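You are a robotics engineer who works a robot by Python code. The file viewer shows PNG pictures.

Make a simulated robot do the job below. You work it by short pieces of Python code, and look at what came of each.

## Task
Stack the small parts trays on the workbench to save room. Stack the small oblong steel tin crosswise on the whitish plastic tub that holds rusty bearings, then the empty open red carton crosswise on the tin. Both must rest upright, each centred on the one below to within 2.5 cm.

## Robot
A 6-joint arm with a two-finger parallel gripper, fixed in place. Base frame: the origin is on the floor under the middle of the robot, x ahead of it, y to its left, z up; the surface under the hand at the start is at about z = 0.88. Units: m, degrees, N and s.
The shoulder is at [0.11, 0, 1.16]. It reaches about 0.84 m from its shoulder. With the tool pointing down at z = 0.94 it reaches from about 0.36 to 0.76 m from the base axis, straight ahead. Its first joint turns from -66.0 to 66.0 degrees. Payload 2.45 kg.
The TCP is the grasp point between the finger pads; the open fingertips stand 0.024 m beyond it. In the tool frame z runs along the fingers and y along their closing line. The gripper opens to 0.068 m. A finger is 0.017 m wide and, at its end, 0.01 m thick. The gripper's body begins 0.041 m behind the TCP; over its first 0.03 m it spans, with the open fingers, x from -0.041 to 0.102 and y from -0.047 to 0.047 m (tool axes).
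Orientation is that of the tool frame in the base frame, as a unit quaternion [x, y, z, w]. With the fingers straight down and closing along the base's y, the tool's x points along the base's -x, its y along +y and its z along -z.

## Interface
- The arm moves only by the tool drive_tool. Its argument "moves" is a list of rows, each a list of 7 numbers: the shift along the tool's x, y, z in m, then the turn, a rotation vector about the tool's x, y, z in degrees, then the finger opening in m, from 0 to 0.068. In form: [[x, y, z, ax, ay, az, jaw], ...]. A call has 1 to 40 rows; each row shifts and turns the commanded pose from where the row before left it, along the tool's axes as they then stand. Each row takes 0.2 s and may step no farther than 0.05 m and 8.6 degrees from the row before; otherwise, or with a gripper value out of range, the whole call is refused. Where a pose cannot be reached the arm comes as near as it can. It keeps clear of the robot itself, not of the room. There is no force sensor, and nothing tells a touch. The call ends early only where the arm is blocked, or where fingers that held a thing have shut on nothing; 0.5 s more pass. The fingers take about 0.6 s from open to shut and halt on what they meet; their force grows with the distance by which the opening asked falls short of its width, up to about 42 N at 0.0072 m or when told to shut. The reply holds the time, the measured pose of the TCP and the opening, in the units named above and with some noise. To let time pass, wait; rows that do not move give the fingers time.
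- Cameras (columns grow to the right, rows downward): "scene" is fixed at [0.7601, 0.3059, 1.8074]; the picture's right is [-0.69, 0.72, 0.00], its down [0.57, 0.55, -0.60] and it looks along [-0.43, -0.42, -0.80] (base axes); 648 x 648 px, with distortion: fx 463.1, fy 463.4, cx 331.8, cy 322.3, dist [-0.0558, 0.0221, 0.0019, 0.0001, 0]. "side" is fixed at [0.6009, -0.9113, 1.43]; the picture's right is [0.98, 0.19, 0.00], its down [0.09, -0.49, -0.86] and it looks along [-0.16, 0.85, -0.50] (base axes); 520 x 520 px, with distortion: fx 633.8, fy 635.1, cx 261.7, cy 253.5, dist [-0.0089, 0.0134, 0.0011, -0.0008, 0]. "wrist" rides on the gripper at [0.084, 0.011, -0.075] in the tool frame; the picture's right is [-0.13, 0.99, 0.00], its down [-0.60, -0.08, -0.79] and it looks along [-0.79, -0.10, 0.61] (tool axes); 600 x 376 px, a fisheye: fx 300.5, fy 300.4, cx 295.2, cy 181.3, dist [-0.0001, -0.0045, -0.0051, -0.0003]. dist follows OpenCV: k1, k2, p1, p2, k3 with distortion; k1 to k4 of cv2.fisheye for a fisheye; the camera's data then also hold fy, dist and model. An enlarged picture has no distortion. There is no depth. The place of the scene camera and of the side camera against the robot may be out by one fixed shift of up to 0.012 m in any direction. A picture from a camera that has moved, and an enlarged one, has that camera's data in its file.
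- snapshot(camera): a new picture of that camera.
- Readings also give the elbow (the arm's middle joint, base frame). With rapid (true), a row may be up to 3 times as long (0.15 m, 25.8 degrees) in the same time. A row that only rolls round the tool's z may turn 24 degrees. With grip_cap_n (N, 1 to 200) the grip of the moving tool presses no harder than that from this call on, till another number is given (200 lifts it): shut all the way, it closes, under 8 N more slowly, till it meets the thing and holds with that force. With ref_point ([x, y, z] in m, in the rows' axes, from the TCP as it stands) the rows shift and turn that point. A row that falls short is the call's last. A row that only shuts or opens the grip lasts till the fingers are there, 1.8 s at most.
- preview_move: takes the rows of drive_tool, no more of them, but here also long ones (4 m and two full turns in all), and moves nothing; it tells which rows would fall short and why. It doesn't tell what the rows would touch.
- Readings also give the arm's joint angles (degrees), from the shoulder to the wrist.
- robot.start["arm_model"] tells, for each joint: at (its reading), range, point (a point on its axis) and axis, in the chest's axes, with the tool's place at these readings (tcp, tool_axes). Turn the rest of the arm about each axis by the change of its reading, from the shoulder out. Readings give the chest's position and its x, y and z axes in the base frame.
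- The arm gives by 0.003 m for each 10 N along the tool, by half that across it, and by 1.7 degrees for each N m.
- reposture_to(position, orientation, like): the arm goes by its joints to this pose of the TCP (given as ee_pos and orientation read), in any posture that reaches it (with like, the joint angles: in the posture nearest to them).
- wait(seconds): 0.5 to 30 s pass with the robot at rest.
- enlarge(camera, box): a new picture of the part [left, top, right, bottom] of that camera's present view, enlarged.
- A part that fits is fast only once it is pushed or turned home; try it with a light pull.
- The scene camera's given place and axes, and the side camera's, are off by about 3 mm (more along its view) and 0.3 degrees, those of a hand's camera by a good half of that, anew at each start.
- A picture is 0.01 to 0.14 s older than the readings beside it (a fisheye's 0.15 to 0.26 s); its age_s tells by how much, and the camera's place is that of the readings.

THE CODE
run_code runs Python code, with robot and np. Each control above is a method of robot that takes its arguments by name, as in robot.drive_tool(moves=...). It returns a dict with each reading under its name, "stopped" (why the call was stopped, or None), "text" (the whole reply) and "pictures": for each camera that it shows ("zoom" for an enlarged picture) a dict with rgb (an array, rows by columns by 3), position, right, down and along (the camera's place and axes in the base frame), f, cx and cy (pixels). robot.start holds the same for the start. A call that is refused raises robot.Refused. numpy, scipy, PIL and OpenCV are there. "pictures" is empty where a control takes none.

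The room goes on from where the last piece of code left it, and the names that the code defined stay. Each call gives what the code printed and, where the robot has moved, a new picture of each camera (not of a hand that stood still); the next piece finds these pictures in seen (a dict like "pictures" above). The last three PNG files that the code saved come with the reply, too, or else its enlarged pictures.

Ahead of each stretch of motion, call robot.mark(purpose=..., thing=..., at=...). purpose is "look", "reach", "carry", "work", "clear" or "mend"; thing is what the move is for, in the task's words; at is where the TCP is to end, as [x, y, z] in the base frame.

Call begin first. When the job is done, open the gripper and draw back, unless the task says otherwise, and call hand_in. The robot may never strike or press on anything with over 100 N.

Request:
begin()

```text
The code runs in /workdir/runs/start0.
t: 0.0
ee_pos: [0.3949, -0.1564, 1.1647]
orientation: [0.0, 1.0, 0.0, 0.0]
grip_width: 0.068
joint angles: [28.9, -3.7, 0.0, 121.8, 0.0, 61.9, -28.9]
elbow: [0.1151, -0.0008, 1.4773]
chest position: [0.1095, -0.0, 1.1599]
chest axes: [[1.0, 0.0, 0.0], [0.0, 1.0, 0.0], [0.0, 0.0, 1.0]]
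at 0 s; pictures: scene, wrist, side
```

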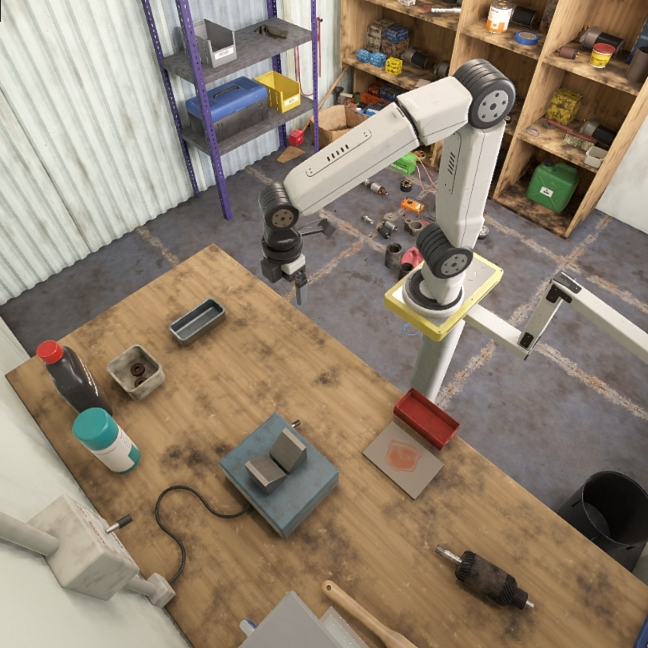

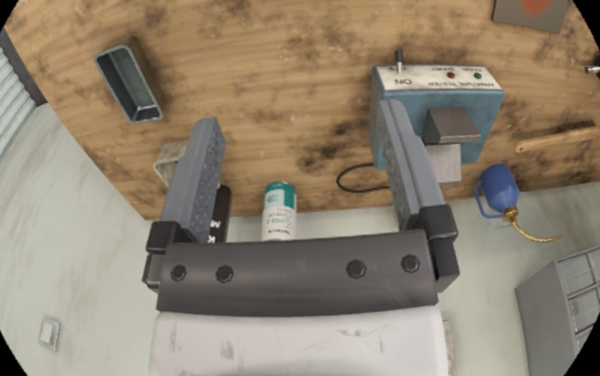

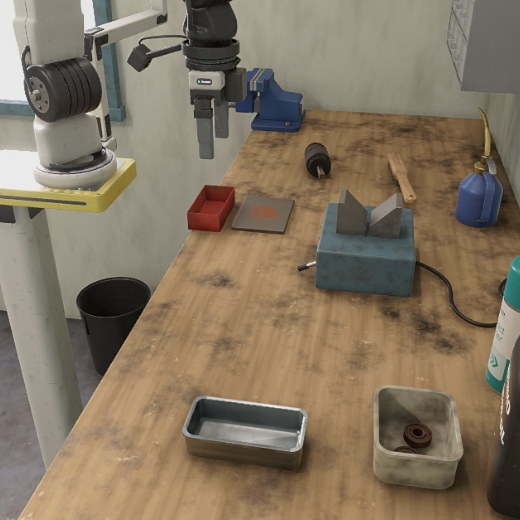

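```python
import cv2, json
from PIL import Image
s=robot.start
for k,v in s.items():
    if k!='pictures': print(k,v)
for k,v in s['pictures'].items():
    print(k,{a:b for a,b in v.items() if a!='rgb'})
Z={}
def enl(name,cam,box):
    r=robot.enlarge(camera=cam,box=box)
    p=r['pictures']['zoom']; Z[name]=p
    Image.fromarray(p['rgb']).save(name+'.png')
    print(name,p['rgb'].shape,{a:b for a,b in p.items() if a!='rgb'})
    return p
enl('side_tin','side',[170,360,330,500])
enl('side_tub','side',[350,365,490,505])
enl('side_cart','side',[170,165,260,255])
```

```text
stopped None
text t: 0.0
ee_pos: [0.3949, -0.1564, 1.1647]
orientation: [0.0, 1.0, 0.0, 0.0]
grip_width: 0.068
joint angles: [28.9, -3.7, 0.0, 121.8, 0.0, 61.9, -28.9]
elbow: [0.1151, -0.0008, 1.4773]
chest position: [0.1095, -0.0, 1.1599]
chest axes: [[1.0, 0.0, 0.0], [0.0, 1.0, 0.0], [0.0, 0.0, 1.0]]
t 0.0
ee_pos [0.3949, -0.1564, 1.1647]
orientation [0.0, 1.0, 0.0, 0.0]
grip_width 0.068
joint angles [28.9, -3.7, 0.0, 121.8, 0.0, 61.9, -28.9]
elbow [0.1151, -0.0008, 1.4773]
chest position [0.1095, -0.0, 1.1599]
chest axes [[1.0, 0.0, 0.0], [0.0, 1.0, 0.0], [0.0, 0.0, 1.0]]
arm_model {'at': [28.88, -3.71, 0.0, 121.83, -0.01, 61.89, -28.87], 'range': [[-64.0, 64.0], [-18.0, 155.0], [0.0, 0.0], [2.0, 147.0], [-164.0, 164.0], [-115.0, 115.0], [-172.0, 172.0]], 'point': [[0.0, 0.0, -0.118], [0.0, 0.0, 0.0], [-0.0054, 0.003, 0.0948], [0.0071, -0.0039, 0.318], [0.1037, -0.0572, 0.2915], [0.284, -0.1566, 0.1815], [0.284, -0.1566, 0.1155]], 'axis': [[0.0, 0.0, -1.0], [0.4829, 0.8757, 0.0], [0.0, 0.0, 0.0], [0.4829, 0.8757, 0.0], [0.7723, -0.4259, -0.4713], [0.4829, 0.8757, -0.0001], [-0.0002, 0.0, -1.0]], 'slides': [False, False, False, False, False, False, False], 'tcp': [0.2839, -0.1566, 0.0045], 'tool_axes':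 [[-1.0, 0.0, 0.0002], [0.0, 1.0, 0.0], [-0.0002, 0.0, -1.0]]}
scene {'position': array([0.7601, 0.3059, 1.8074]), 'right': array([-0.6949,  0.7191,  0.    ]), 'down': array([ 0.5734,  0.5541, -0.6034]), 'along': array([-0.4339, -0.4193, -0.7974]), 'f': 463.1, 'cx': 331.8, 'cy': 322.3, 'fy': 463.4, 'dist': array([-0.0558,  0.0221,  0.0019,  0.0001,  0.    ]), 'model': 'radial', 'age_s': 0.057}
wrist {'position': array([ 0.3122, -0.1455,  1.2388]), 'right': array([ 0.1282,  0.9917, -0.001 ]), 'down': array([ 0.604 , -0.0772,  0.7933]), 'along': array([ 0.7866, -0.1024, -0.6089]), 'f': 300.5, 'cx': 295.2, 'cy': 181.3, 'fy': 300.4, 'dist': array([-0.0001, -0.0045, -0.0051, -0.0003]), 'model': 'fisheye', 'age_s': 0.176}
side {'position': array([ 0.6009, -0.9113,  1.43  ]), 'right': array([0.9825, 0.1862, 0.    ]), 'down': array([ 0.0936, -0.4938, -0.8645]), 'along': array([-0.161 ,  0.8494, -0.5026]), 'f': 633.8, 'cx': 261.7, 'cy': 253.5, 'fy': 635.1, 'dist': array([-0.0089,  0.0134,  0.0011, -0.0008,  0.    ]), 'model': 'radial', 'age_s': 0.058}
side_tin (520, 520, 3) {'position': array([ 0.6009, -0.9113,  1.43  ]), 'right': array([0.9825, 0.1862, 0.    ]), 'down': array([ 0.0936, -0.4938, -0.8645]), 'along': array([-0.161 ,  0.8494, -0.5026]), 'f': 2059.1, 'cx': 297.7, 'cy': -312.3, 'age_s': 0.058}
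side_tub (520, 520, 3) {'position': array([ 0.6009, -0.9113,  1.43  ]), 'right': array([0.9825, 0.1862, 0.    ]), 'down': array([ 0.0936, -0.4938, -0.8645]), 'along': array([-0.161 ,  0.8494, -0.5026]), 'f': 2348.3, 'cx': -327.4, 'cy': -411.4, 'age_s': 0.058}
side_cart (520, 520, 3) {'position': array([ 0.6009, -0.9113,  1.43  ]), 'right': array([0.9825, 0.1862, 0.    ]), 'down': array([ 0.0936, -0.4938, -0.8645]), 'along': array([-0.161 ,  0.8494, -0.5026]), 'f': 3658.4, 'cx': 529.5, 'cy': 510.6, 'age_s': 0.058}
at 0 s; pictures: side_tin.png, side_tub.png, side_cart.png
```

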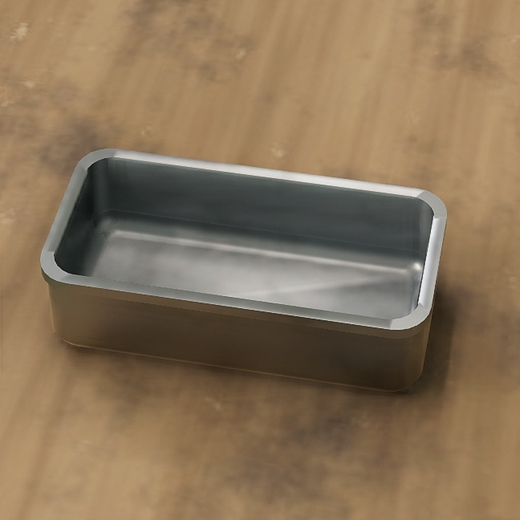

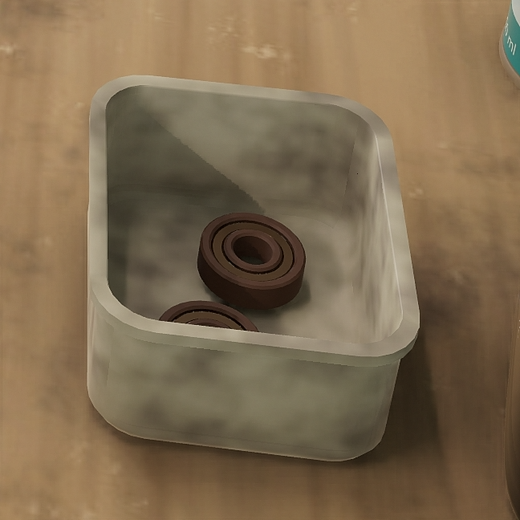

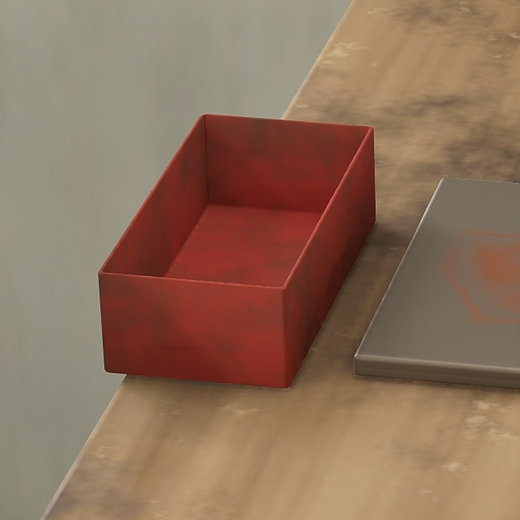

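```python
enl('sc_tin','scene',[158,282,238,362])
enl('sc_tub','scene',[96,332,176,412])
enl('sc_cart','scene',[382,375,472,465])
```

```text
sc_tin (648, 648, 3) {'position': array([0.7601, 0.3059, 1.8074]), 'right': array([-0.6949,  0.7191,  0.    ]), 'down': array([ 0.5734,  0.5541, -0.6034]), 'along': array([-0.4339, -0.4193, -0.7974]), 'f': 3693.3, 'cx': 1397.9, 'cy': 327.7, 'age_s': 0.057}
sc_tub (648, 648, 3) {'position': array([0.7601, 0.3059, 1.8074]), 'right': array([-0.6949,  0.7191,  0.    ]), 'down': array([ 0.5734,  0.5541, -0.6034]), 'along': array([-0.4339, -0.4193, -0.7974]), 'f': 3639.9, 'cx': 1880.2, 'cy': -70.1, 'age_s': 0.057}
sc_cart (648, 648, 3) {'position': array([0.7601, 0.3059, 1.8074]), 'right': array([-0.6949,  0.7191,  0.    ]), 'down': array([ 0.5734,  0.5541, -0.6034]), 'along': array([-0.4339, -0.4193, -0.7974]), 'f': 3289.5, 'cx': -356.8, 'cy': -373.4, 'age_s': 0.057}
at 0 s; pictures: sc_tin.png, sc_tub.png, sc_cart.png
```

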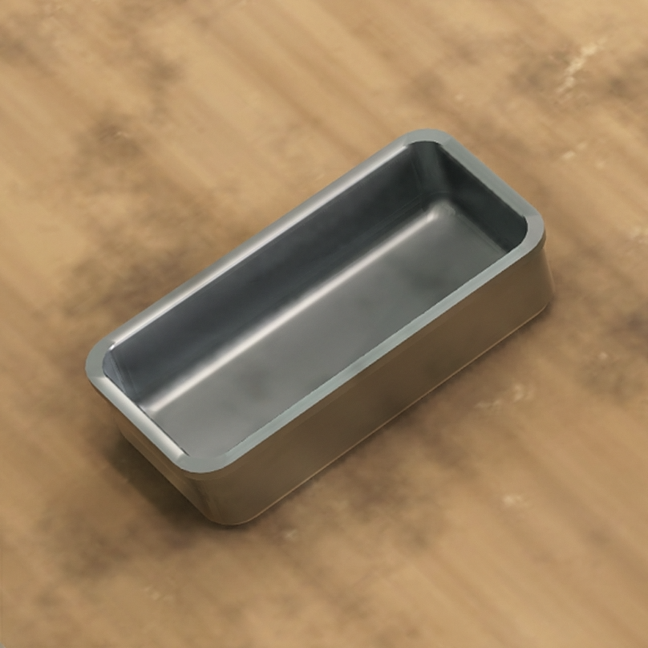

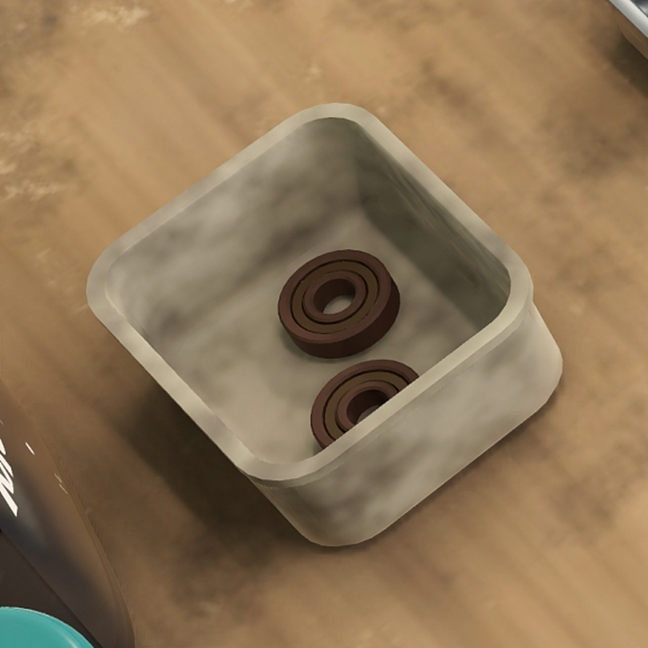

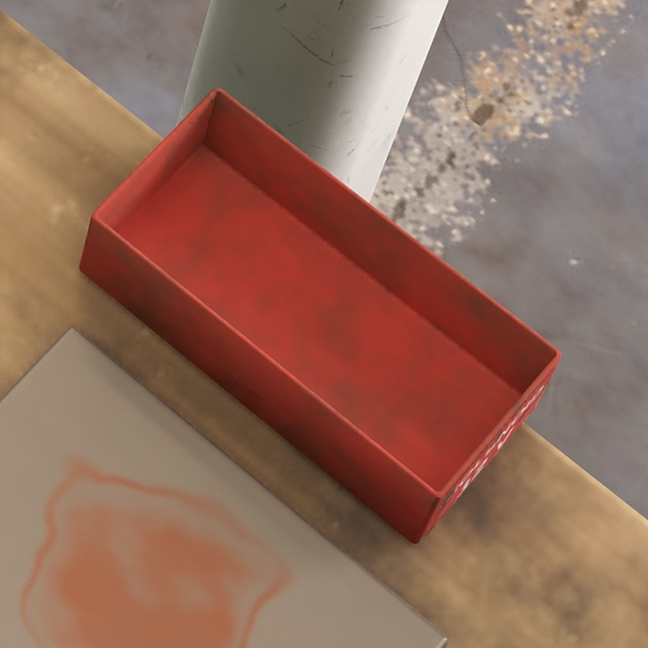

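```python
from scipy.optimize import least_squares
from scipy.spatial.transform import Rotation as Rot
def ray(p,uv):
    x=(uv[0]-p['cx'])/p['f']; y=(uv[1]-p['cy'])/p.get('fy',p['f'])
    if 'dist' in p:
        K=np.array([[p['f'],0,p['cx']],[0,p['fy'],p['cy']],[0,0,1.]])
        a=np.array([[uv]],float)
        if p['model']=='fisheye': x,y=cv2.fisheye.undistortPoints(a,K,np.array(p['dist']))[0,0]
        else: x,y=cv2.undistortPoints(a,K,np.array(p['dist']))[0,0]
    d=x*np.array(p['right'])+y*np.array(p['down'])+np.array(p['along'])
    return np.array(p['position']),d/np.linalg.norm(d)
def proj(p,P):
    P=np.atleast_2d(P).astype(float)-p['position']
    c=np.stack([P@p['right'],P@p['down'],P@p['along']],1)
    K=np.array([[p['f'],0,p['cx']],[0,p.get('fy',p['f']),p['cy']],[0,0,1.]])
    if 'dist' in p:
        if p['model']=='fisheye':
            r=np.hypot(c[:,0],c[:,1]); th=np.arctan2(r,c[:,2]); k=p['dist']
            td=th*(1+k[0]*th**2+k[1]*th**4+k[2]*th**6+k[3]*th**8)
            return np.stack([K[0,0]*td*c[:,0]/r+K[0,2],K[1,1]*td*c[:,1]/r+K[1,2]],1)
        return cv2.projectPoints(c,np.zeros(3),np.zeros(3),K,np.array(p['dist']))[0][:,0]
    return np.stack([K[0,0]*c[:,0]/c[:,2]+K[0,2],K[1,1]*c[:,1]/c[:,2]+K[1,2]],1)
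def tri(*obs):
    A=np.zeros((3,3));b=np.zeros(3);rs=[ray(*o) for o in obs]
    for o,d in rs:
        M=np.eye(3)-np.outer(d,d);A+=M;b+=M@o
    X=np.linalg.solve(A,b)
    return X,[np.round((np.eye(3)-np.outer(d,d))@(X-o),4) for o,d in rs]
def onz(p,uv,z):
    o,d=ray(p,uv);return o+d*(z-o[2])/d[2]
np.set_printoptions(precision=4,suppress=True)
for a,b in [((99,273),(218,89)),((285,289),(93,216)),((373,127),(439,496)),((205,115),(560,354)),((288,387),(80,268)),((376,222),(417,544)),((354,361),(72,327)),((443,179),(446,640))]:
    print(tri((Z['side_cart'],a),(Z['sc_cart'],b)))
print('bearing',tri((Z['side_tub'],(251,246)),(Z['sc_tub'],(366,406))))
# rim fits
def sd_rr(P,c,yaw,L,W,r):
    q=P[:,:2]-c; u=q@np.array([np.cos(yaw),np.sin(yaw)]); v=q@np.array([-np.sin(yaw),np.cos(yaw)])
    a=np.abs(u)-L/2+r;b=np.abs(v)-W/2+r
    return np.hypot(np.maximum(a,0),np.maximum(b,0))+np.minimum(np.maximum(a,b),0)-r
def fit1(p,pts,z,x0):
    P=np.array([onz(p,uv,z) for uv in pts])
    r=least_squares(lambda x:sd_rr(P,x[:2],*x[2:]),[*P[:,:2].mean(0),*x0])
    return r.x,np.std(r.fun)
tin_side=[(113,149),(200,160),(300,173),(420,189),(440,198),(447,215),(440,260),(432,308),(420,324),(395,330),(300,316),(200,301),(75,284),(50,277),(41,260),(60,212),(80,163),(93,152)]
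tin_sc=[(425,128),(447,134),(490,169),(535,208),(544,228),(533,249),(430,322),(330,392),(228,463),(200,472),(178,466),(135,425),(92,384),(85,366),(98,343),(200,272),(300,203),(402,135)]
tub_side=[(135,75),(230,84),(335,95),(370,109),(391,138),(405,225),(419,315),(410,343),(370,357),(260,345),(155,333),(112,317),(90,285),(88,200),(90,110),(105,84)]
tub_sc=[(335,102),(365,110),(440,181),(520,258),(532,285),(518,318),(420,393),(320,468),(280,479),(245,470),(170,390),(97,313),(87,288),(102,255),(200,182),(300,110)]
for z in [0.90,0.91,0.92,0.93]:
    print(z,'tin',fit1(Z['side_tin'],tin_side,z,[0,.13,.06,.01]),fit1(Z['sc_tin'],tin_sc,z,[0,.13,.06,.01]))
for z in [0.92,0.93,0.94,0.95]:
    print(z,'tub',fit1(Z['side_tub'],tub_side,z,[0,.09,.1,.01]),fit1(Z['sc_tub'],tub_sc,z,[0,.09,.1,.01]))
```

```text
(array([0.2749, 0.0863, 0.9108]), [array([ 0.0021,  0.0001, -0.0011]), array([-0.0021, -0.0001,  0.0011])])
(array([0.3357, 0.0862, 0.911 ]), [array([ 0.0021,  0.    , -0.001 ]), array([-0.0021, -0.    ,  0.001 ])])
(array([0.3352, 0.2131, 0.9104]), [array([ 0.0022,  0.    , -0.001 ]), array([-0.0022, -0.    ,  0.001 ])])
(array([0.2751, 0.2128, 0.9102]), [array([ 0.0018,  0.0001, -0.001 ]), array([-0.0018, -0.0001,  0.001 ])])
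(array([0.3356, 0.086 , 0.876 ]), [array([ 0.0022,  0.    , -0.001 ]), array([-0.0022, -0.    ,  0.001 ])])
(array([0.3351, 0.2134, 0.8743]), [array([ 0.0019,  0.    , -0.0009]), array([-0.0019, -0.    ,  0.0009])])
(array([0.3547, 0.098 , 0.8811]), [array([ 0.0024,  0.    , -0.001 ]), array([-0.0024, -0.    ,  0.001 ])])
(array([0.3549, 0.2369, 0.8814]), [array([ 0.0027,  0.    , -0.0012]), array([-0.0027, -0.    ,  0.0012])])
bearing (array([ 0.6827, -0.3668,  0.8939]), [array([ 0.0046, -0.0006,  0.0001]), array([-0.0046,  0.0006, -0.0001])])
0.9 tin (array([ 0.485 , -0.3947,  0.0033,  0.1359,  0.0667,  0.0113]), np.float64(0.0001478407834034622)) (array([ 0.4898, -0.4213, -0.0002,  0.1363,  0.0673,  0.0124]), np.float64(0.0002190917585523757))
0.91 tin (array([ 0.4872, -0.4044,  0.0033,  0.1334,  0.0655,  0.0111]), np.float64(0.0001450513346601044)) (array([ 0.4928, -0.4133, -0.0002,  0.1348,  0.0665,  0.0122]), np.float64(0.00021667725822396071))
0.92 tin (array([ 0.4893, -0.4142,  0.0033,  0.1308,  0.0642,  0.0109]), np.float64(0.00014226188592014223)) (array([ 0.4958, -0.4053, -0.0002,  0.1333,  0.0658,  0.0121]), np.float64(0.0002142627579098562))
0.93 tin (array([ 0.4915, -0.4239,  0.0033,  0.1282,  0.063 ,  0.0107]), np.float64(0.0001394724371728605)) (array([ 0.4988, -0.3972, -0.0002,  0.1318,  0.065 ,  0.012 ]), np.float64(0.00021184825760016288))
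0.92 tub (array([ 0.6731, -0.3768,  0.0336,  0.092 ,  0.1068,  0.0179]), np.float64(0.00015310738617179515)) (array([ 0.6791, -0.3945,  0.0357,  0.091 ,  0.1072,  0.0165]), np.float64(0.00025524174139681435))
0.93 tub (array([ 0.6717, -0.3873,  0.0336,  0.0902,  0.1047,  0.0176]), np.float64(0.0001501052805626615)) (array([ 0.68  , -0.3866,  0.0357,  0.09  ,  0.106 ,  0.0164]), np.float64(0.0002523654540224744))
0.94 tub (array([ 0.6703, -0.3978,  0.0336,  0.0884,  0.1026,  0.0172]), np.float64(0.0001471031749554344)) (array([ 0.6809, -0.3787,  0.0357,  0.089 ,  0.1048,  0.0162]), np.float64(0.0002494891666489554))
0.95 tub (array([ 0.6689, -0.4083,  0.0336,  0.0866,  0.1005,  0.0169]), np.float64(0.00014410106934765657)) (array([ 0.6818, -0.3708,  0.0357,  0.0879,  0.1036,  0.016 ]), np.float64(0.0002466128792761709))
at 0 s; pictures: none, as the robot has not moved
```

```python
enl('side_grip','side',[165,70,265,170])
enl('sc_grip','scene',[250,225,340,315])
enl('wr_tin','wrist',[80,30,190,140])
for n in ['side_grip','sc_grip']:
    pts=[[0.3949+dx,-0.1564+dy,1.1647-0.024] for dy in (-0.044,-0.034,0.034,0.044) for dx in (-.0085,.0085)]
    print(n,proj(Z[n],pts))
```

```text
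side_grip (520, 520, 3) {'position': array([ 0.6009, -0.9113,  1.43  ]), 'right': array([0.9825, 0.1862, 0.    ]), 'down': array([ 0.0936, -0.4938, -0.8645]), 'along': array([-0.161 ,  0.8494, -0.5026]), 'f': 3292.2, 'cx': 502.7, 'cy': 952.8, 'age_s': 0.058}
sc_grip (648, 648, 3) {'position': array([0.7601, 0.3059, 1.8074]), 'right': array([-0.6949,  0.7191,  0.    ]), 'down': array([ 0.5734,  0.5541, -0.6034]), 'along': array([-0.4339, -0.4193, -0.7974]), 'f': 3317.4, 'cx': 589.0, 'cy': 700.4, 'age_s': 0.057}
wr_tin (600, 600, 3) {'position': array([ 0.3122, -0.1455,  1.2388]), 'right': array([ 0.1282,  0.9917, -0.001 ]), 'down': array([ 0.604 , -0.0772,  0.7933]), 'along': array([ 0.7866, -0.1024, -0.6089]), 'f': 964.8, 'cx': 954.6, 'cy': 705.2, 'age_s': 0.176}
side_grip [[173.4835 444.4638]
 [242.7336 449.3896]
 [184.7505 429.3943]
 [253.2945 434.2149]
 [255.394  334.9089]
 [319.4937 339.0956]
 [264.9811 322.0862]
 [328.4752 326.1904]]
sc_grip [[206.7721 361.6047]
 [160.0275 394.8067]
 [231.446  380.4113]
 [184.6858 413.924 ]
 [405.5116 513.0849]
 [358.6945 548.8311]
 [432.0727 533.3299]
 [385.2551 569.4233]]
at 0 s; pictures: side_grip.png, sc_grip.png, wr_tin.png
```

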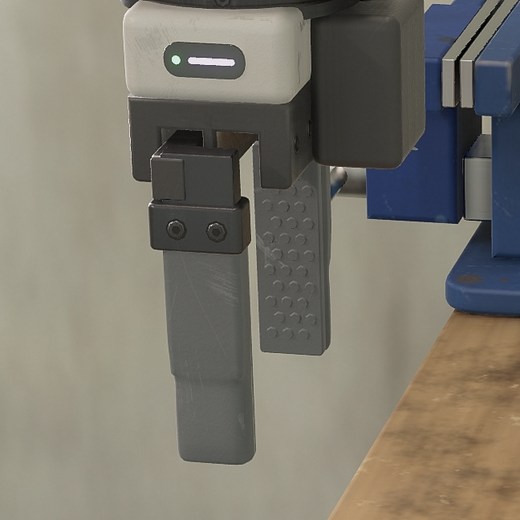

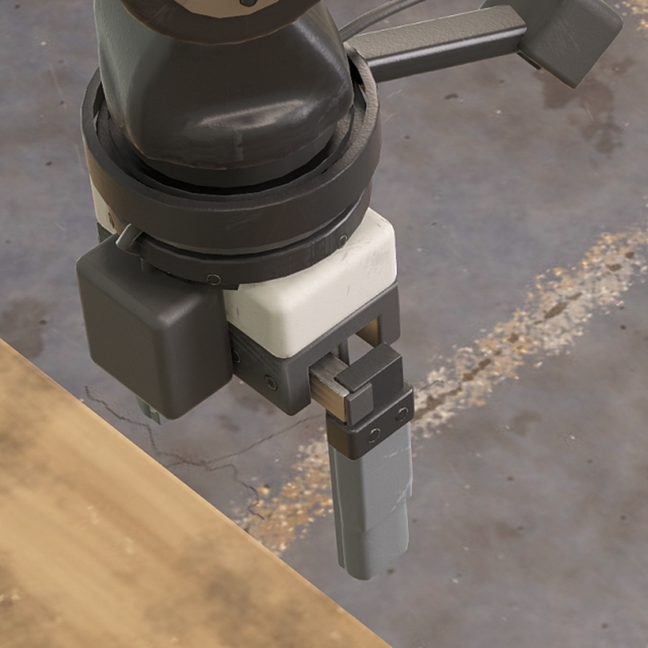

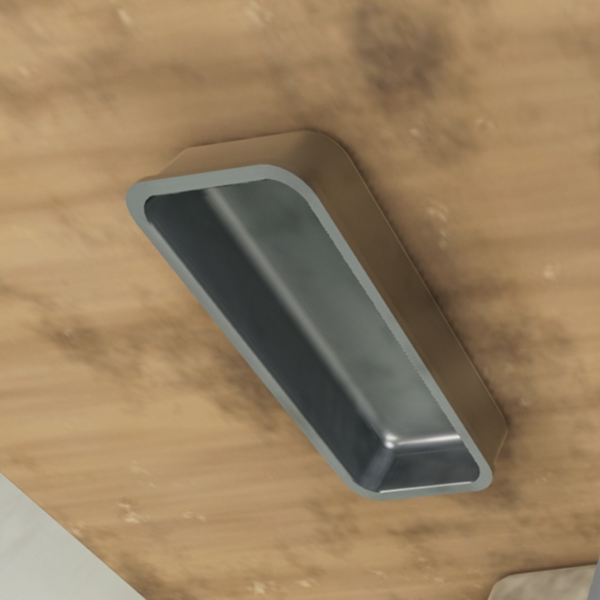

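```python
tin_wr=[(126,198),(138,181),(200,173),(262,164),(290,171),(315,195),(380,296),(440,389),(490,468),(492,481),(476,490),(430,495),(380,500),(352,490),(280,402),(200,304),(135,222)]
def corr(p,x):
    q=dict(p);R=Rot.from_rotvec(x[3:6]).as_matrix()
    q['position']=np.array(p['position'])+x[:3]
    for k in('right','down','along'): q[k]=R@np.array(p[k])
    return q
def rimres(p,pts,m):
    P=np.array([onz(p,uv,m[2]) for uv in pts]); return sd_rr(P,m[:2],*m[3:7])
def corner(m,sx,sy,z=None):
    c,s_=np.cos(m[3]),np.sin(m[3]); a=sx*m[4]/2;b=sy*m[5]/2
    return np.array([m[0]+c*a-s_*b,m[1]+s_*a+c*b,m[2] if z is None else z])
def ptres(p,uv,X):
    d=(X-p['position'])@p['along']; return (proj(p,X)[0]-uv)*d/p['f']
T0=np.array([0.3949,-0.1564,1.1647-0.024])
def unpack(x): return x[0:6],x[6:12],x[12:18],x[18:21],x[21:28],x[28:35],x[35:41],x[41]
def res0(x):
    a,b,w,sh,tin,tub,car,zt=unpack(x); r=[]
    S=lambda n:corr(Z[n],a);C=lambda n:corr(Z[n],b)
    r+=list((a[:3]-sh)/.003)+list((b[:3]-sh)/.003)+list(sh/.006)+list(w[:3]/.0018)
    r+=list(a[3:]/.005)+list(b[3:]/.005)+list(w[3:]/.003)
    sg=.0005
    for p,pts,m in[(S('side_tin'),tin_side,tin),(C('sc_tin'),tin_sc,tin),(corr(Z['wr_tin'],w),tin_wr,tin),(S('side_tub'),tub_side,tub),(C('sc_tub'),tub_sc,tub)]:
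        r+=list(rimres(p,pts,m)/sg)
    for u,v,sx,sy,z in [((99,273),(218,89),-1,-1,None),((285,289),(93,216),1,-1,None),((373,127),(439,496),1,1,None),((205,115),(560,354),-1,1,None),((288,387),(80,268),1,-1,zt),((376,222),(417,544),1,1,zt)]:
        X=corner(car,sx,sy,z); r+=list(ptres(S('side_cart'),u,X)/sg)+list(ptres(C('sc_cart'),v,X)/sg)
    for uv,dx,dy in[((260,351),-.0085,.034),((322,355),.0085,.034),((178,460),-.0085,-.044),((248,464),.0085,-.044)]:
        r+=list(ptres(S('side_grip'),uv,T0+[dx,dy,0])/.001)
    for uv,dx,dy in[((366,582),.0085,.044),((410,548),-.0085,.044),((339,564),.0085,.034)]:
        r+=list(ptres(C('sc_grip'),uv,T0+[dx,dy,0])/.001)
    return np.array(r)
x0=np.r_[np.zeros(21),[.49,-.41,.915,0,.133,.065,.012],[.676,-.387,.93,.03,.09,.105,.017],[.305,.15,.911,0,.06,.127],.876]
sol=least_squares(res0,x0,x_scale=.001); X=sol.x
sd=np.sqrt(np.diag(np.linalg.inv(sol.jac.T@sol.jac)))
for n,v,e in zip('side scene wrist shift tin tub carton table'.split(),unpack(X),unpack(sd)): print(n,v,e)
print(np.std(sol.fun))
cS,cC,cW,_,tin,tub,car,zt=unpack(X)
PS=corr(s['pictures']['side'],cS);PC=corr(s['pictures']['scene'],cC);PW=corr(s['pictures']['wrist'],cW)
print('tester jaw tops',tri((PS,(344,190)),(PC,(286,427))),tri((PS,(402,194)),(PC,(245,463))))
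print('tester top corners',tri((PS,(317,250)),(PC,(276,412))),tri((PS,(415,256)),(PC,(219,461))))
print('switch',tri((PS,(299,268)),(PC,(298,422))))
enl('sc_bottles','scene',[10,320,180,490]); enl('side_right','side',[280,150,520,390])
```

```text
side [-0.0002 -0.0033  0.0032  0.0021  0.0014 -0.0007] [0.0022 0.0026 0.0021 0.0021 0.0021 0.0025]
scene [-0.0042 -0.0029  0.0003  0.0041  0.0034 -0.0014] [0.0025 0.002  0.0032 0.0023 0.0023 0.0023]
wrist [-0.0013 -0.0012  0.0003 -0.0013  0.0006 -0.0019] [0.0012 0.0012 0.0012 0.0025 0.0022 0.0026]
shift [-0.002  -0.0027  0.0016] [0.0026 0.0023 0.0029]
tin [ 0.4866 -0.4069  0.9148  0.0017  0.1336  0.0657  0.0116] [0.0009 0.0011 0.0011 0.0034 0.0005 0.0003 0.0005]
tub [ 0.6719 -0.3845  0.9293  0.0333  0.0905  0.1058  0.0172] [0.0012 0.0013 0.0011 0.005  0.0004 0.0005 0.0007]
carton [ 0.3019  0.1519  0.9152 -0.0006  0.0603  0.1264] [0.0012 0.0014 0.0015 0.0033 0.0004 0.0006]
table 0.8797529743937444 0.001615426567613774
0.4435676617280731
tester jaw tops (array([0.557 , 0.0002, 1.0235]), [array([-0.0015,  0.0001,  0.0003]), array([ 0.0015, -0.0001, -0.0003])]) (array([ 0.6491, -0.0011,  1.0243]), [array([ 0.0016, -0.0002, -0.0002]), array([-0.0016,  0.0002,  0.0002])])
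tester top corners (array([ 0.5276, -0.067 ,  0.9495]), [array([ 0.0008, -0.    , -0.0002]), array([-0.0008,  0.    ,  0.0002])]) (array([ 0.6737, -0.0665,  0.9546]), [array([-0.0003,  0.    ,  0.    ]), array([ 0.0003, -0.    , -0.    ])])
switch (array([ 0.497 , -0.0388,  0.897 ]), [array([ 0.0005, -0.    , -0.0001]), array([-0.0005,  0.    ,  0.0001])])
sc_bottles (648, 648, 3) {'position': array([0.7601, 0.3059, 1.8074]), 'right': array([-0.6949,  0.7191,  0.    ]), 'down': array([ 0.5734,  0.5541, -0.6034]), 'along': array([-0.4339, -0.4193, -0.7974]), 'f': 1689.8, 'cx': 1205.0, 'cy': 16.4, 'age_s': 0.057}
side_right (520, 520, 3) {'position': array([ 0.6009, -0.9113,  1.43  ]), 'right': array([0.9825, 0.1862, 0.    ]), 'down': array([ 0.0936, -0.4938, -0.8645]), 'along': array([-0.161 ,  0.8494, -0.5026]), 'f': 1369.3, 'cx': -39.7, 'cy': 224.7, 'age_s': 0.058}
at 0 s; pictures: sc_bottles.png, side_right.png
```

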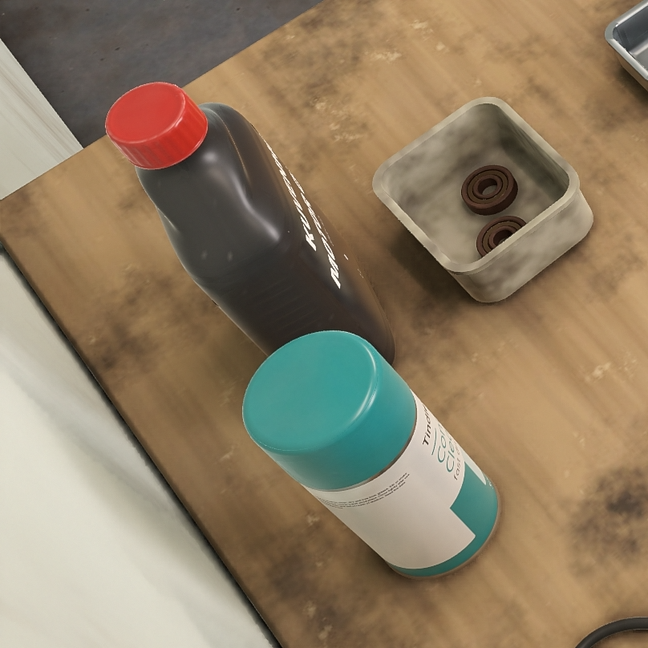

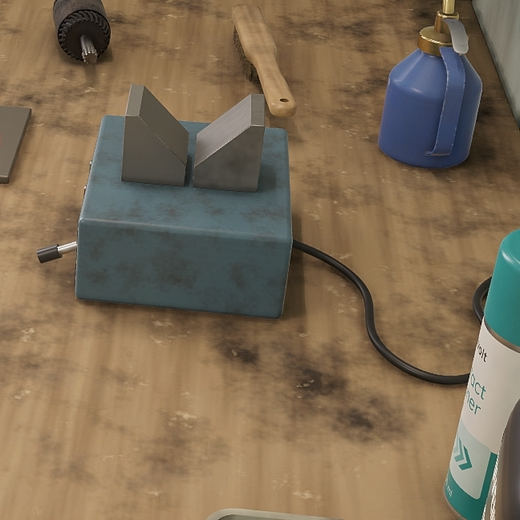

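```python
p=corr(Z['sc_bottles'],cC)
for uv in [(394,350),(390,330),(370,300),(392,362)]: print('bottle base',onz(p,uv,zt))
for uv in [(500,510),(480,556),(420,578),(392,565)]: print('can base',onz(p,uv,zt))
for uv in [(487,505),(490,518),(492,470)]: print('bottle side',onz(PS,uv,zt))
for uv in [(486,378),(497,392)]: print('can side',onz(PS,uv,zt))
print('can top',tri((PS,(519,258)),(p,(345,340))))
enl('side_bottle','side',[380,300,520,520]); enl('side_cam','side',[110,0,290,180]); enl('wr_tub','wrist',[130,110,320,260])
AM=s['arm_model']
def fk(q):
    P=np.array(AM['tcp'],float);R=np.array(AM['tool_axes'],float).T
    for i in reversed(range(7)):
        ax=np.array(AM['axis'][i],float)
        if not ax.any(): continue
        M=Rot.from_rotvec(ax/np.linalg.norm(ax)*np.radians(q[i]-AM['at'][i])).as_matrix();o=np.array(AM['point'][i])
        P=o+M@(P-o);R=M@R
    return P+np.array(s['chest position']),R
def ik(P,R,q0):
    idx=[0,1,3,4,5,6]
    def f(x):
        q=np.zeros(7);q[idx]=x;p,r=fk(q)
        return np.r_[(p-P)*5,Rot.from_matrix(r@R.T).as_rotvec()]
    r=least_squares(f,np.array(q0)[idx]);q=np.zeros(7);q[idx]=r.x
    return q,np.linalg.norm(r.fun)
R0=np.diag([-1.,1,-1])
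def E(ax,d): return Rot.from_euler(ax,d,degrees=True).as_matrix()
for lean in (0,10,15,20):
    R=E('y',-lean)@R0
    print(lean,R[:,2],ik(np.array([.487,-.376,.912]),R,AM['at']),ik(np.array([.671,-.354,.962]),R,AM['at']))
for yaw in (90,-90):
  for lean in (15,20,25,30):
    R=E('x',-lean)@E('z',yaw)@R0
    q0=np.array(AM['at']);q0[6]=-yaw
    print(yaw,lean,R[:,0],ik(np.array([.302,.162,.915]),R,q0),ik(np.array([.672,-.375,1.0]),R,q0))
```

```text
bottle base [ 0.7647 -0.3544  0.8798]
bottle base [ 0.7596 -0.368   0.8798]
bottle base [ 0.7576 -0.3948  0.8798]
bottle base [ 0.7696 -0.3482  0.8798]
can base [ 0.7743 -0.2232  0.8798]
can base [ 0.7963 -0.2083  0.8798]
can base [ 0.8257 -0.2212  0.8798]
can base [ 0.8326 -0.2387  0.8798]
bottle side [ 0.7484 -0.4413  0.8798]
bottle side [ 0.7496 -0.4569  0.8798]
bottle side [ 0.7591 -0.3931  0.8798]
can side [ 0.7701 -0.2381  0.8798]
can side [ 0.7807 -0.263   0.8798]
can top (array([ 0.7755, -0.2444,  1.065 ]), [array([ 0.001 , -0.0002,  0.0002]), array([-0.001 ,  0.0002, -0.0002])])
side_bottle (520, 520, 3) {'position': array([ 0.6009, -0.9113,  1.43  ]), 'right': array([0.9825, 0.1862, 0.    ]), 'down': array([ 0.0936, -0.4938, -0.8645]), 'along': array([-0.161 ,  0.8494, -0.5026]), 'f': 1500.3, 'cx': -115.2, 'cy': -109.9, 'age_s': 0.058}
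side_cam (520, 520, 3) {'position': array([ 0.6009, -0.9113,  1.43  ]), 'right': array([0.9825, 0.1862, 0.    ]), 'down': array([ 0.0936, -0.4938, -0.8645]), 'along': array([-0.161 ,  0.8494, -0.5026]), 'f': 1828.3, 'cx': 438.0, 'cy': 731.5, 'age_s': 0.058}
wr_tub (600, 600, 3) {'position': array([ 0.3122, -0.1455,  1.2388]), 'right': array([ 0.1282,  0.9917, -0.001 ]), 'down': array([ 0.604 , -0.0772,  0.7933]), 'along': array([ 0.7866, -0.1024, -0.6089]), 'f': 839.4, 'cx': 528.9, 'cy': 287.4, 'age_s': 0.176}
0 [ 0.  0. -1.] (array([ 44.8874,  54.9658,   0.    ,  81.547 ,  -0.0024,  43.4872,
       -44.8811]), np.float64(3.7075182607411713e-09)) (array([ 32.233 ,  86.6399,   0.    ,   9.9336,  -0.0048,  83.1935,
       -32.2258]), np.float64(0.0061370637469935745))
10 [ 0.1736  0.     -0.9848] (array([ 47.3166,  52.4168,   0.    ,  87.4856,  13.1972,  33.9876,
       -57.8778]), np.float64(1.552720811233822e-08)) (array([ 33.7048,  70.8195,   0.    ,  40.9345,   6.3802,  60.0548,
       -36.4906]), np.float64(8.468853174688384e-10))
15 [ 0.2588  0.     -0.9659] (array([ 48.5823,  51.5693,   0.    ,  90.0794,  22.6503,  30.26  ,
       -67.4113]), np.float64(5.499349462179539e-13)) (array([ 34.4708,  67.4126,   0.    ,  48.1297,  10.6383,  52.4815,
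       -40.071 ]), np.float64(1.072946260473903e-11))
20 [ 0.342   0.     -0.9397] (array([  49.8655,   51.0197,    0.    ,   92.3959, -145.6878,  -27.6313,
        100.7459]), np.float64(3.127930365746767e-12)) (array([ 35.2489,  64.8357,   0.    ,  53.9801,  15.9881,  45.7598,
       -44.8871]), np.float64(1.5193797778026042e-12))
90 15 [-0.     -0.9659  0.2588] (array([-47.19  ,  30.9689,   0.    , 137.6643, -25.0345,  24.5556,
       -18.8012]), np.float64(1.2190951319467877e-13)) (array([  30.339 ,   73.1104,    0.    ,   30.6079,  -13.8347,   69.1419,
       -116.1955]), np.float64(1.226726538947151e-07))
90 20 [-0.     -0.9397  0.342 ] (array([-49.1382,  32.6655,   0.    , 135.369 , -26.5441,  30.0432,
       -15.7182]), np.float64(1.5128302080648477e-08)) (array([  29.2091,   70.283 ,    0.    ,   36.8095,  -19.3748,   64.1701,
       -112.0351]), np.float64(2.3936268527986415e-09))
90 25 [-0.     -0.9063  0.4226] (array([-50.89  ,  34.593 ,   0.    , 132.9906, -27.3601,  35.452 ,
       -13.522 ]), np.float64(3.341498346030067e-07)) (array([  28.0902,   68.3503,    0.    ,   41.5252,  -25.4192,   60.3145,
       -107.2452]), np.float64(1.1310974177982654e-10))
90 30 [-0.    -0.866  0.5  ] (array([-52.4564,  36.7161,   0.    , 130.5492, -27.8093,  40.7705,
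       -11.8685]), np.float64(6.606254865147258e-08)) (array([  26.9937,   67.0223,    0.    ,   45.3111,  -31.938 ,   57.386 ,
       -101.8877]), np.float64(1.068524941873041e-11))
-90 15 [-0.      0.9659 -0.2588] (array([-47.1693,  30.9531,   0.    , 137.6869, -25.053 ,  24.5477,
       161.1969]), np.float64(6.853336338022076e-14)) (array([ 30.3504,  73.1456,   0.    ,  30.5338, -13.8298,  69.1771,
        63.783 ]), np.float64(1.2827059043750148e-07))
-90 20 [-0.      0.9397 -0.342 ] (array([-49.1196,  32.6472,   0.    , 135.3926, -26.5604,  30.0367,
       164.2796]), np.float64(1.5845244298348237e-08)) (array([ 29.2204,  70.3063,   0.    ,  36.7559, -19.3683,  64.1951,
        67.9423]), np.float64(2.4704197543684254e-09))
-90 25 [-0.      0.9063 -0.4226] (array([-50.8733,  34.5725,   0.    , 133.0149, -27.3744,  35.447 ,
       166.4756]), np.float64(3.325199855094373e-07)) (array([ 28.1014,  68.3665,   0.    ,  41.4829, -25.4112,  60.3336,
        72.7309]), np.float64(1.154430268305052e-10))
-90 30 [-0.     0.866 -0.5  ] (array([-52.4415,  36.6938,   0.    , 130.5741, -27.8219,  40.7667,
       168.1289]), np.float64(6.616474109141784e-08)) (array([ 27.0046,  67.0331,   0.    ,  45.2766, -31.9287,  57.4007,
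        78.0874]), np.float64(1.0566596749576624e-11))
at 0 s; pictures: side_bottle.png, side_cam.png, wr_tub.png
```

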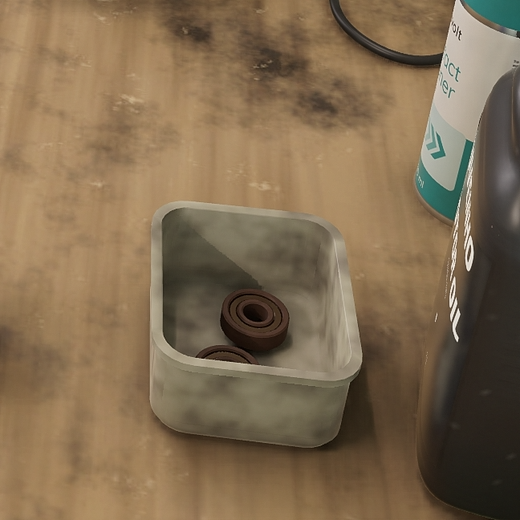

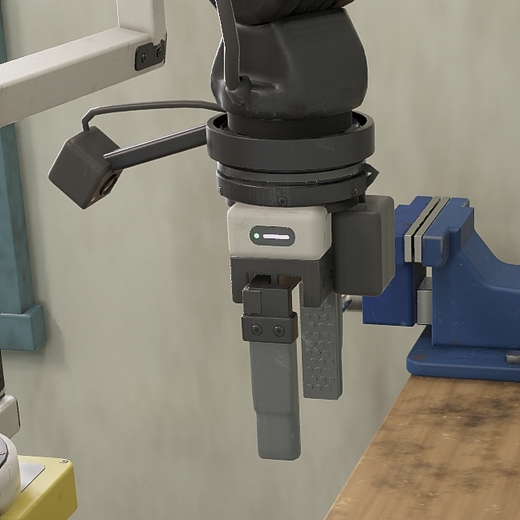

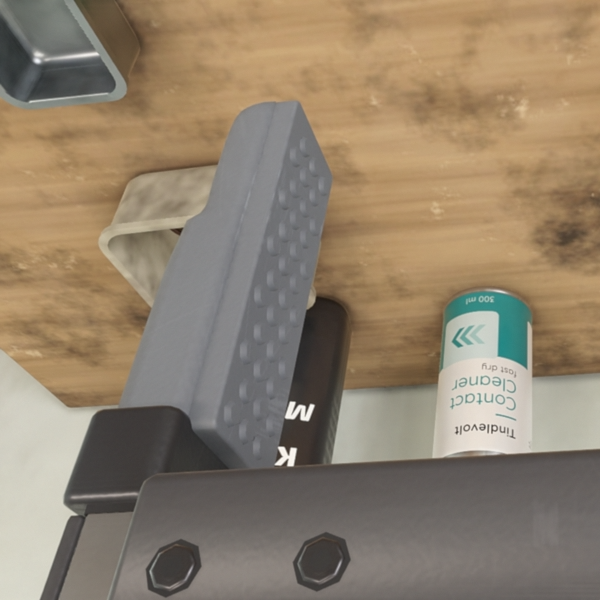

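```python
from scipy.special import comb
cmdP=np.array(s['ee_pos'],float);cmdR=R0.copy();cmdJ=0.068
def bez(ctrl,n=400):
    ctrl=np.array(ctrl,float);k=len(ctrl)-1;t=np.linspace(0,1,n)[:,None]
    return sum(comb(k,i)*t**i*(1-t)**(k-i)*ctrl[i] for i in range(k+1))
def sm(u): u=np.clip(u,0,1); return u*u*(3-2*u)
def plan(curve,R1,j1,n,rs=(0,.85),js=(0,.7),prof=sm):
    d=np.r_[0,np.cumsum(np.linalg.norm(np.diff(curve,axis=0),axis=1))];d/=d[-1]
    rv=Rot.from_matrix(R1@cmdR.T).as_rotvec();out=[]
    for i in range(1,n+1):
        u=prof(i/n);P=np.array([np.interp(u,d,curve[:,k]) for k in range(3)])
        a=np.clip((u-rs[0])/(rs[1]-rs[0]),0,1);b=np.clip((u-js[0])/(js[1]-js[0]),0,1)
        out.append((P,Rot.from_rotvec(rv*a).as_matrix()@cmdR,cmdJ+(j1-cmdJ)*b))
    return out
def rows_of(path):
    P,R=cmdP,cmdR;rows=[]
    for p,r,j in path:
        rows.append([*map(float,R.T@(p-P)),*map(float,Rot.from_matrix(R.T@r).as_rotvec(degrees=True)),float(np.clip(j,0,.068))]);P,R=p,r
    return rows
def check(path):
    rows=rows_of(path);a=np.array(rows)
    print('n',len(rows),'max step',np.linalg.norm(a[:,:3],axis=1).max(),'max turn',np.linalg.norm(a[:,3:6],axis=1).max())
    print(robot.preview_move(moves=rows)['text'])
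def go(path,**kw):
    global cmdP,cmdR,cmdJ,last
    last=robot.drive_tool(moves=rows_of(path),**kw)
    cmdP,cmdR,cmdJ=path[-1]
    print(last['text']);print('stopped',last['stopped'],'err',np.array(last['ee_pos'])-cmdP,Rot.from_matrix(Rot.from_quat(last['orientation']).as_matrix()@cmdR.T).as_rotvec(degrees=True))
    return last
Rt=E('y',-10)@R0
Gt=np.array([tin[0]-0.0005,tin[1]+tin[5]/2-0.0027,0.916])
path=plan(bez([cmdP,[.45,-.33,1.12],Gt+[-.01,0,.16],Gt+[0,0,.10],Gt]),Rt,0.03,16,rs=(0,.75),js=(0.05,.6))
for p_,r_,j_ in path: print(p_,round(j_,3))
check(path)
```

```text
[ 0.3962 -0.1605  1.1636] 0.068
[ 0.3999 -0.1719  1.1606] 0.068
[ 0.4056 -0.1897  1.1556] 0.065
[ 0.4132 -0.2125  1.1487] 0.061
[ 0.4224 -0.2392  1.1397] 0.055
[ 0.4328 -0.2683  1.1281] 0.05
[ 0.4442 -0.2983  1.1133] 0.043
[ 0.456  -0.3268  1.0939] 0.037
[ 0.4672 -0.3505  1.0686] 0.03
[ 0.476  -0.3659  1.0382] 0.03
[ 0.4814 -0.3732  1.0064] 0.03
[ 0.4842 -0.3758  0.9771] 0.03
[ 0.4855 -0.3766  0.9521] 0.03
[ 0.4859 -0.3767  0.9328] 0.03
[ 0.4861 -0.3768  0.9204] 0.03
[ 0.4861 -0.3768  0.916 ] 0.03
n 16 max step 0.03645726084209553 max turn 1.2434895833333346
every row is in reach
at 0 s; pictures: scene, wrist, side
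```

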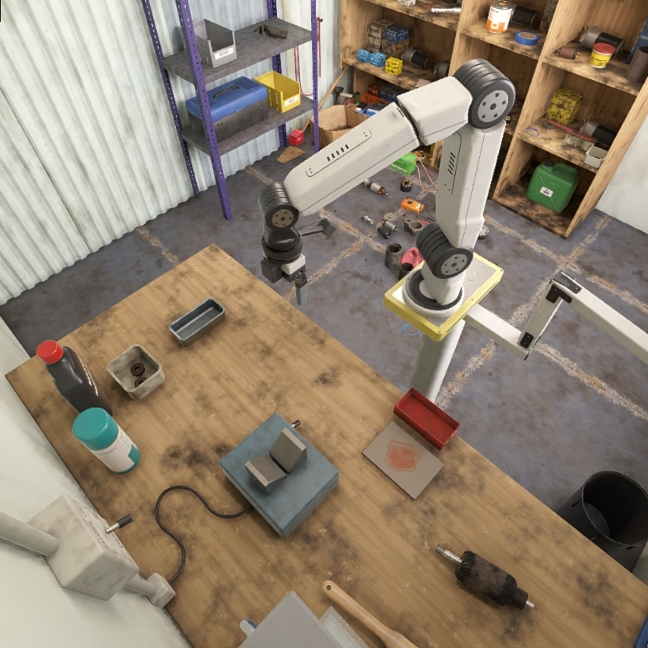

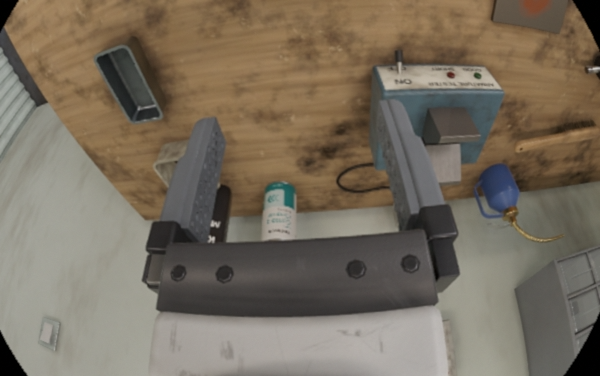

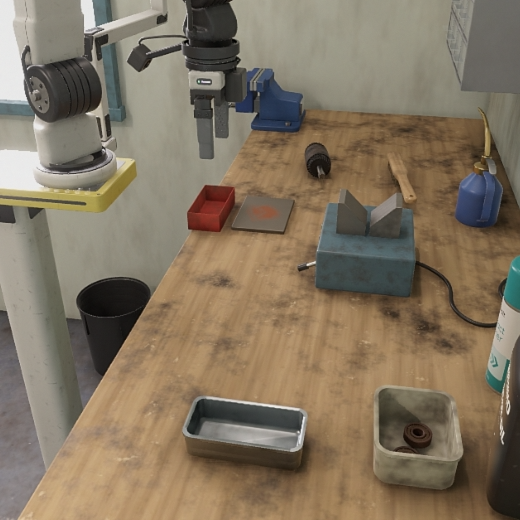

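```python
robot.mark(purpose="reach",thing="small oblong steel tin",at=Gt.tolist())
go(path)
enl('side_g1','side',[160,320,340,500]); enl('sc_g1','scene',[148,262,258,372]);
```

```text
t: 3.5
ee_pos: [0.4853, -0.3767, 0.9165]
orientation: [-0.001, 0.996, 0.001, 0.086]
grip_width: 0.0304
joint angles: [47.6, 51.8, 0.0, 87.6, 13.0, 34.7, -58.1]
elbow: [0.2907, -0.1954, 1.3357]
joints allow a turn about the tool's z of: [230.0, -110.0]
chest position: [0.1095, -0.0, 1.1599]
chest axes: [[1.0, 0.0, 0.0], [0.0, 1.0, 0.0], [0.0, 0.0, 1.0]]
stopped None err [-0.0008  0.0001  0.0005] [0.1042 0.13   0.1242]
side_g1 (520, 520, 3) {'position': array([ 0.6009, -0.9113,  1.43  ]), 'right': array([0.9825, 0.1862, 0.    ]), 'down': array([ 0.0936, -0.4938, -0.8645]), 'along': array([-0.161 ,  0.8494, -0.5026]), 'f': 1830.0, 'cx': 293.5, 'cy': -191.0, 'age_s': 0.079}
sc_g1 (648, 648, 3) {'position': array([0.7601, 0.3059, 1.8074]), 'right': array([-0.6949,  0.7191,  0.    ]), 'down': array([ 0.5734,  0.5541, -0.6034]), 'along': array([-0.4339, -0.4193, -0.7974]), 'f': 2686.8, 'cx': 1076.8, 'cy': 356.1, 'age_s': 0.079}
at 4 s; pictures: scene, wrist, side, side_g1.png, sc_g1.png
```

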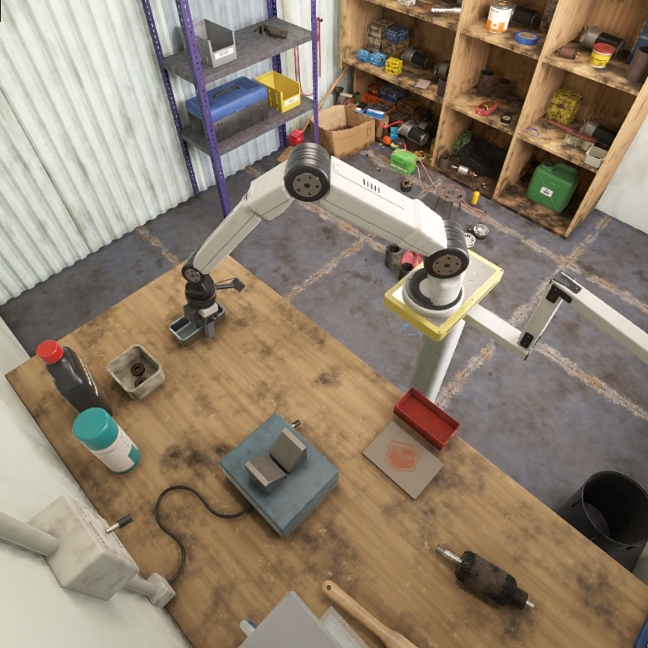

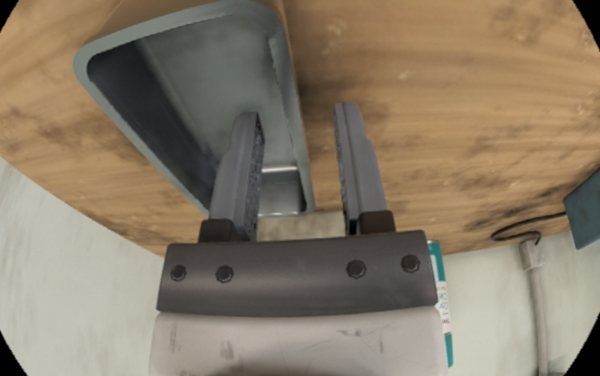

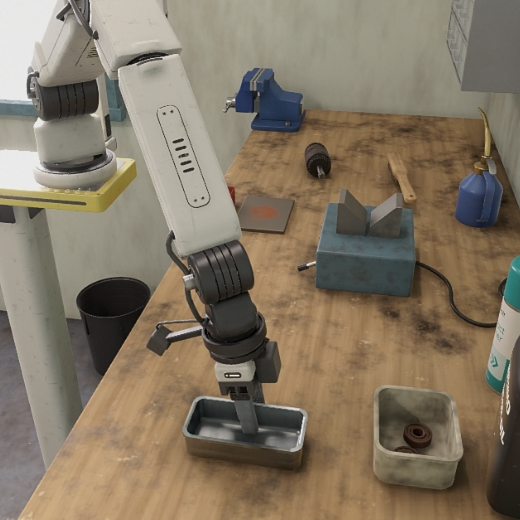

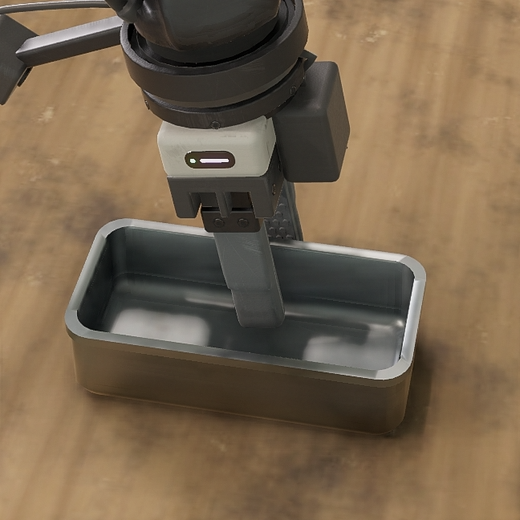

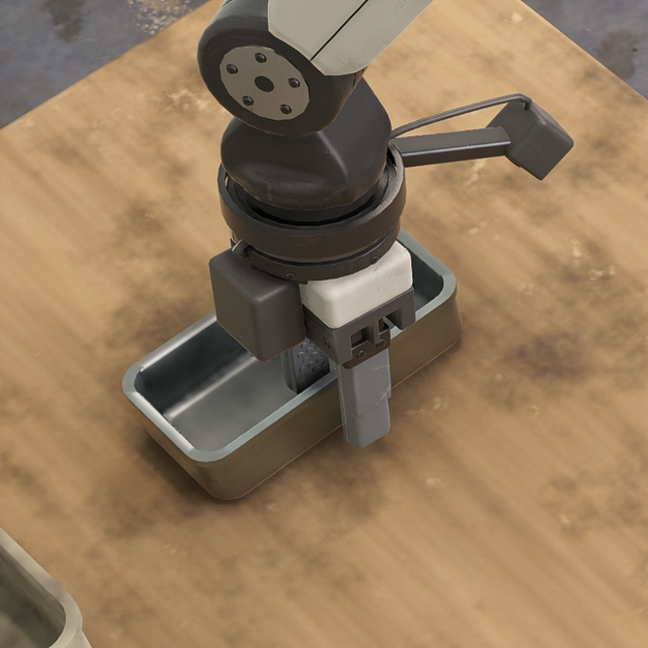

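```python
def rr(L,W,r,n=8):
    pts=[]
    for k,(sx,sy) in enumerate([(1,1),(-1,1),(-1,-1),(1,-1)]):
        for a in np.linspace(k*np.pi/2,(k+1)*np.pi/2,n): pts.append([sx*(L/2-r)+r*np.cos(a),sy*(W/2-r)+r*np.sin(a),0])
    pts=np.array(pts+[pts[0]]);out=[]
    for a,b in zip(pts[:-1],pts[1:]):
        m=max(1,int(np.linalg.norm(b-a)/.003));out+=[a+(b-a)*t for t in np.arange(m)/m]
    return np.array(out)
def outline(m,R=None):
    R=E('z',np.degrees(m[3])) if R is None else R
    return rr(m[4],m[5],m[6] if len(m)>6 else 1e-4)@R.T+m[:3]
def overlay(p,curves,name,sc=1):
    im=cv2.resize(np.ascontiguousarray(p['rgb']),None,fx=sc,fy=sc,interpolation=cv2.INTER_CUBIC)
    for c in curves:
        for u in proj(p,c): cv2.circle(im,(int(round((u[0]+.5)*sc-.5)),int(round((u[1]+.5)*sc-.5))),1,(0,255,0),-1)
    Image.fromarray(im).save(name+'.png')
overlay(seen['wrist'],[outline(tin),outline(tub)],'ov0',2)
go([(cmdP,cmdR,0.0)],grip_cap_n=35)
overlay(robot.snapshot(camera='wrist')['pictures']['wrist'],[outline(tin),outline(tub)],'ov1',2)
p=enl('side_g2','side',[160,320,340,500]);overlay(corr(p,cS),[outline(tin)],'side_g2')
```

```text
t: 4.8
ee_pos: [0.4853, -0.3766, 0.9164]
orientation: [-0.001, 0.996, 0.001, 0.086]
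grip_width: 0.0026
joint angles: [47.6, 51.8, 0.0, 87.6, 13.0, 34.7, -58.1]
elbow: [0.2907, -0.1954, 1.3357]
joints allow a turn about the tool's z of: [230.0, -110.0]
chest position: [0.1095, -0.0, 1.1599]
chest axes: [[1.0, 0.0, 0.0], [0.0, 1.0, 0.0], [0.0, 0.0, 1.0]]
stopped None err [-0.0008  0.0002  0.0004] [0.1042 0.13   0.1242]
side_g2 (520, 520, 3) {'position': array([ 0.6009, -0.9113,  1.43  ]), 'right': array([0.9825, 0.1862, 0.    ]), 'down': array([ 0.0936, -0.4938, -0.8645]), 'along': array([-0.161 ,  0.8494, -0.5026]), 'f': 1830.0, 'cx': 293.5, 'cy': -191.0, 'age_s': 0.081}
at 5 s; pictures: scene, wrist, side, ov0.png, ov1.png, side_g2.png
```

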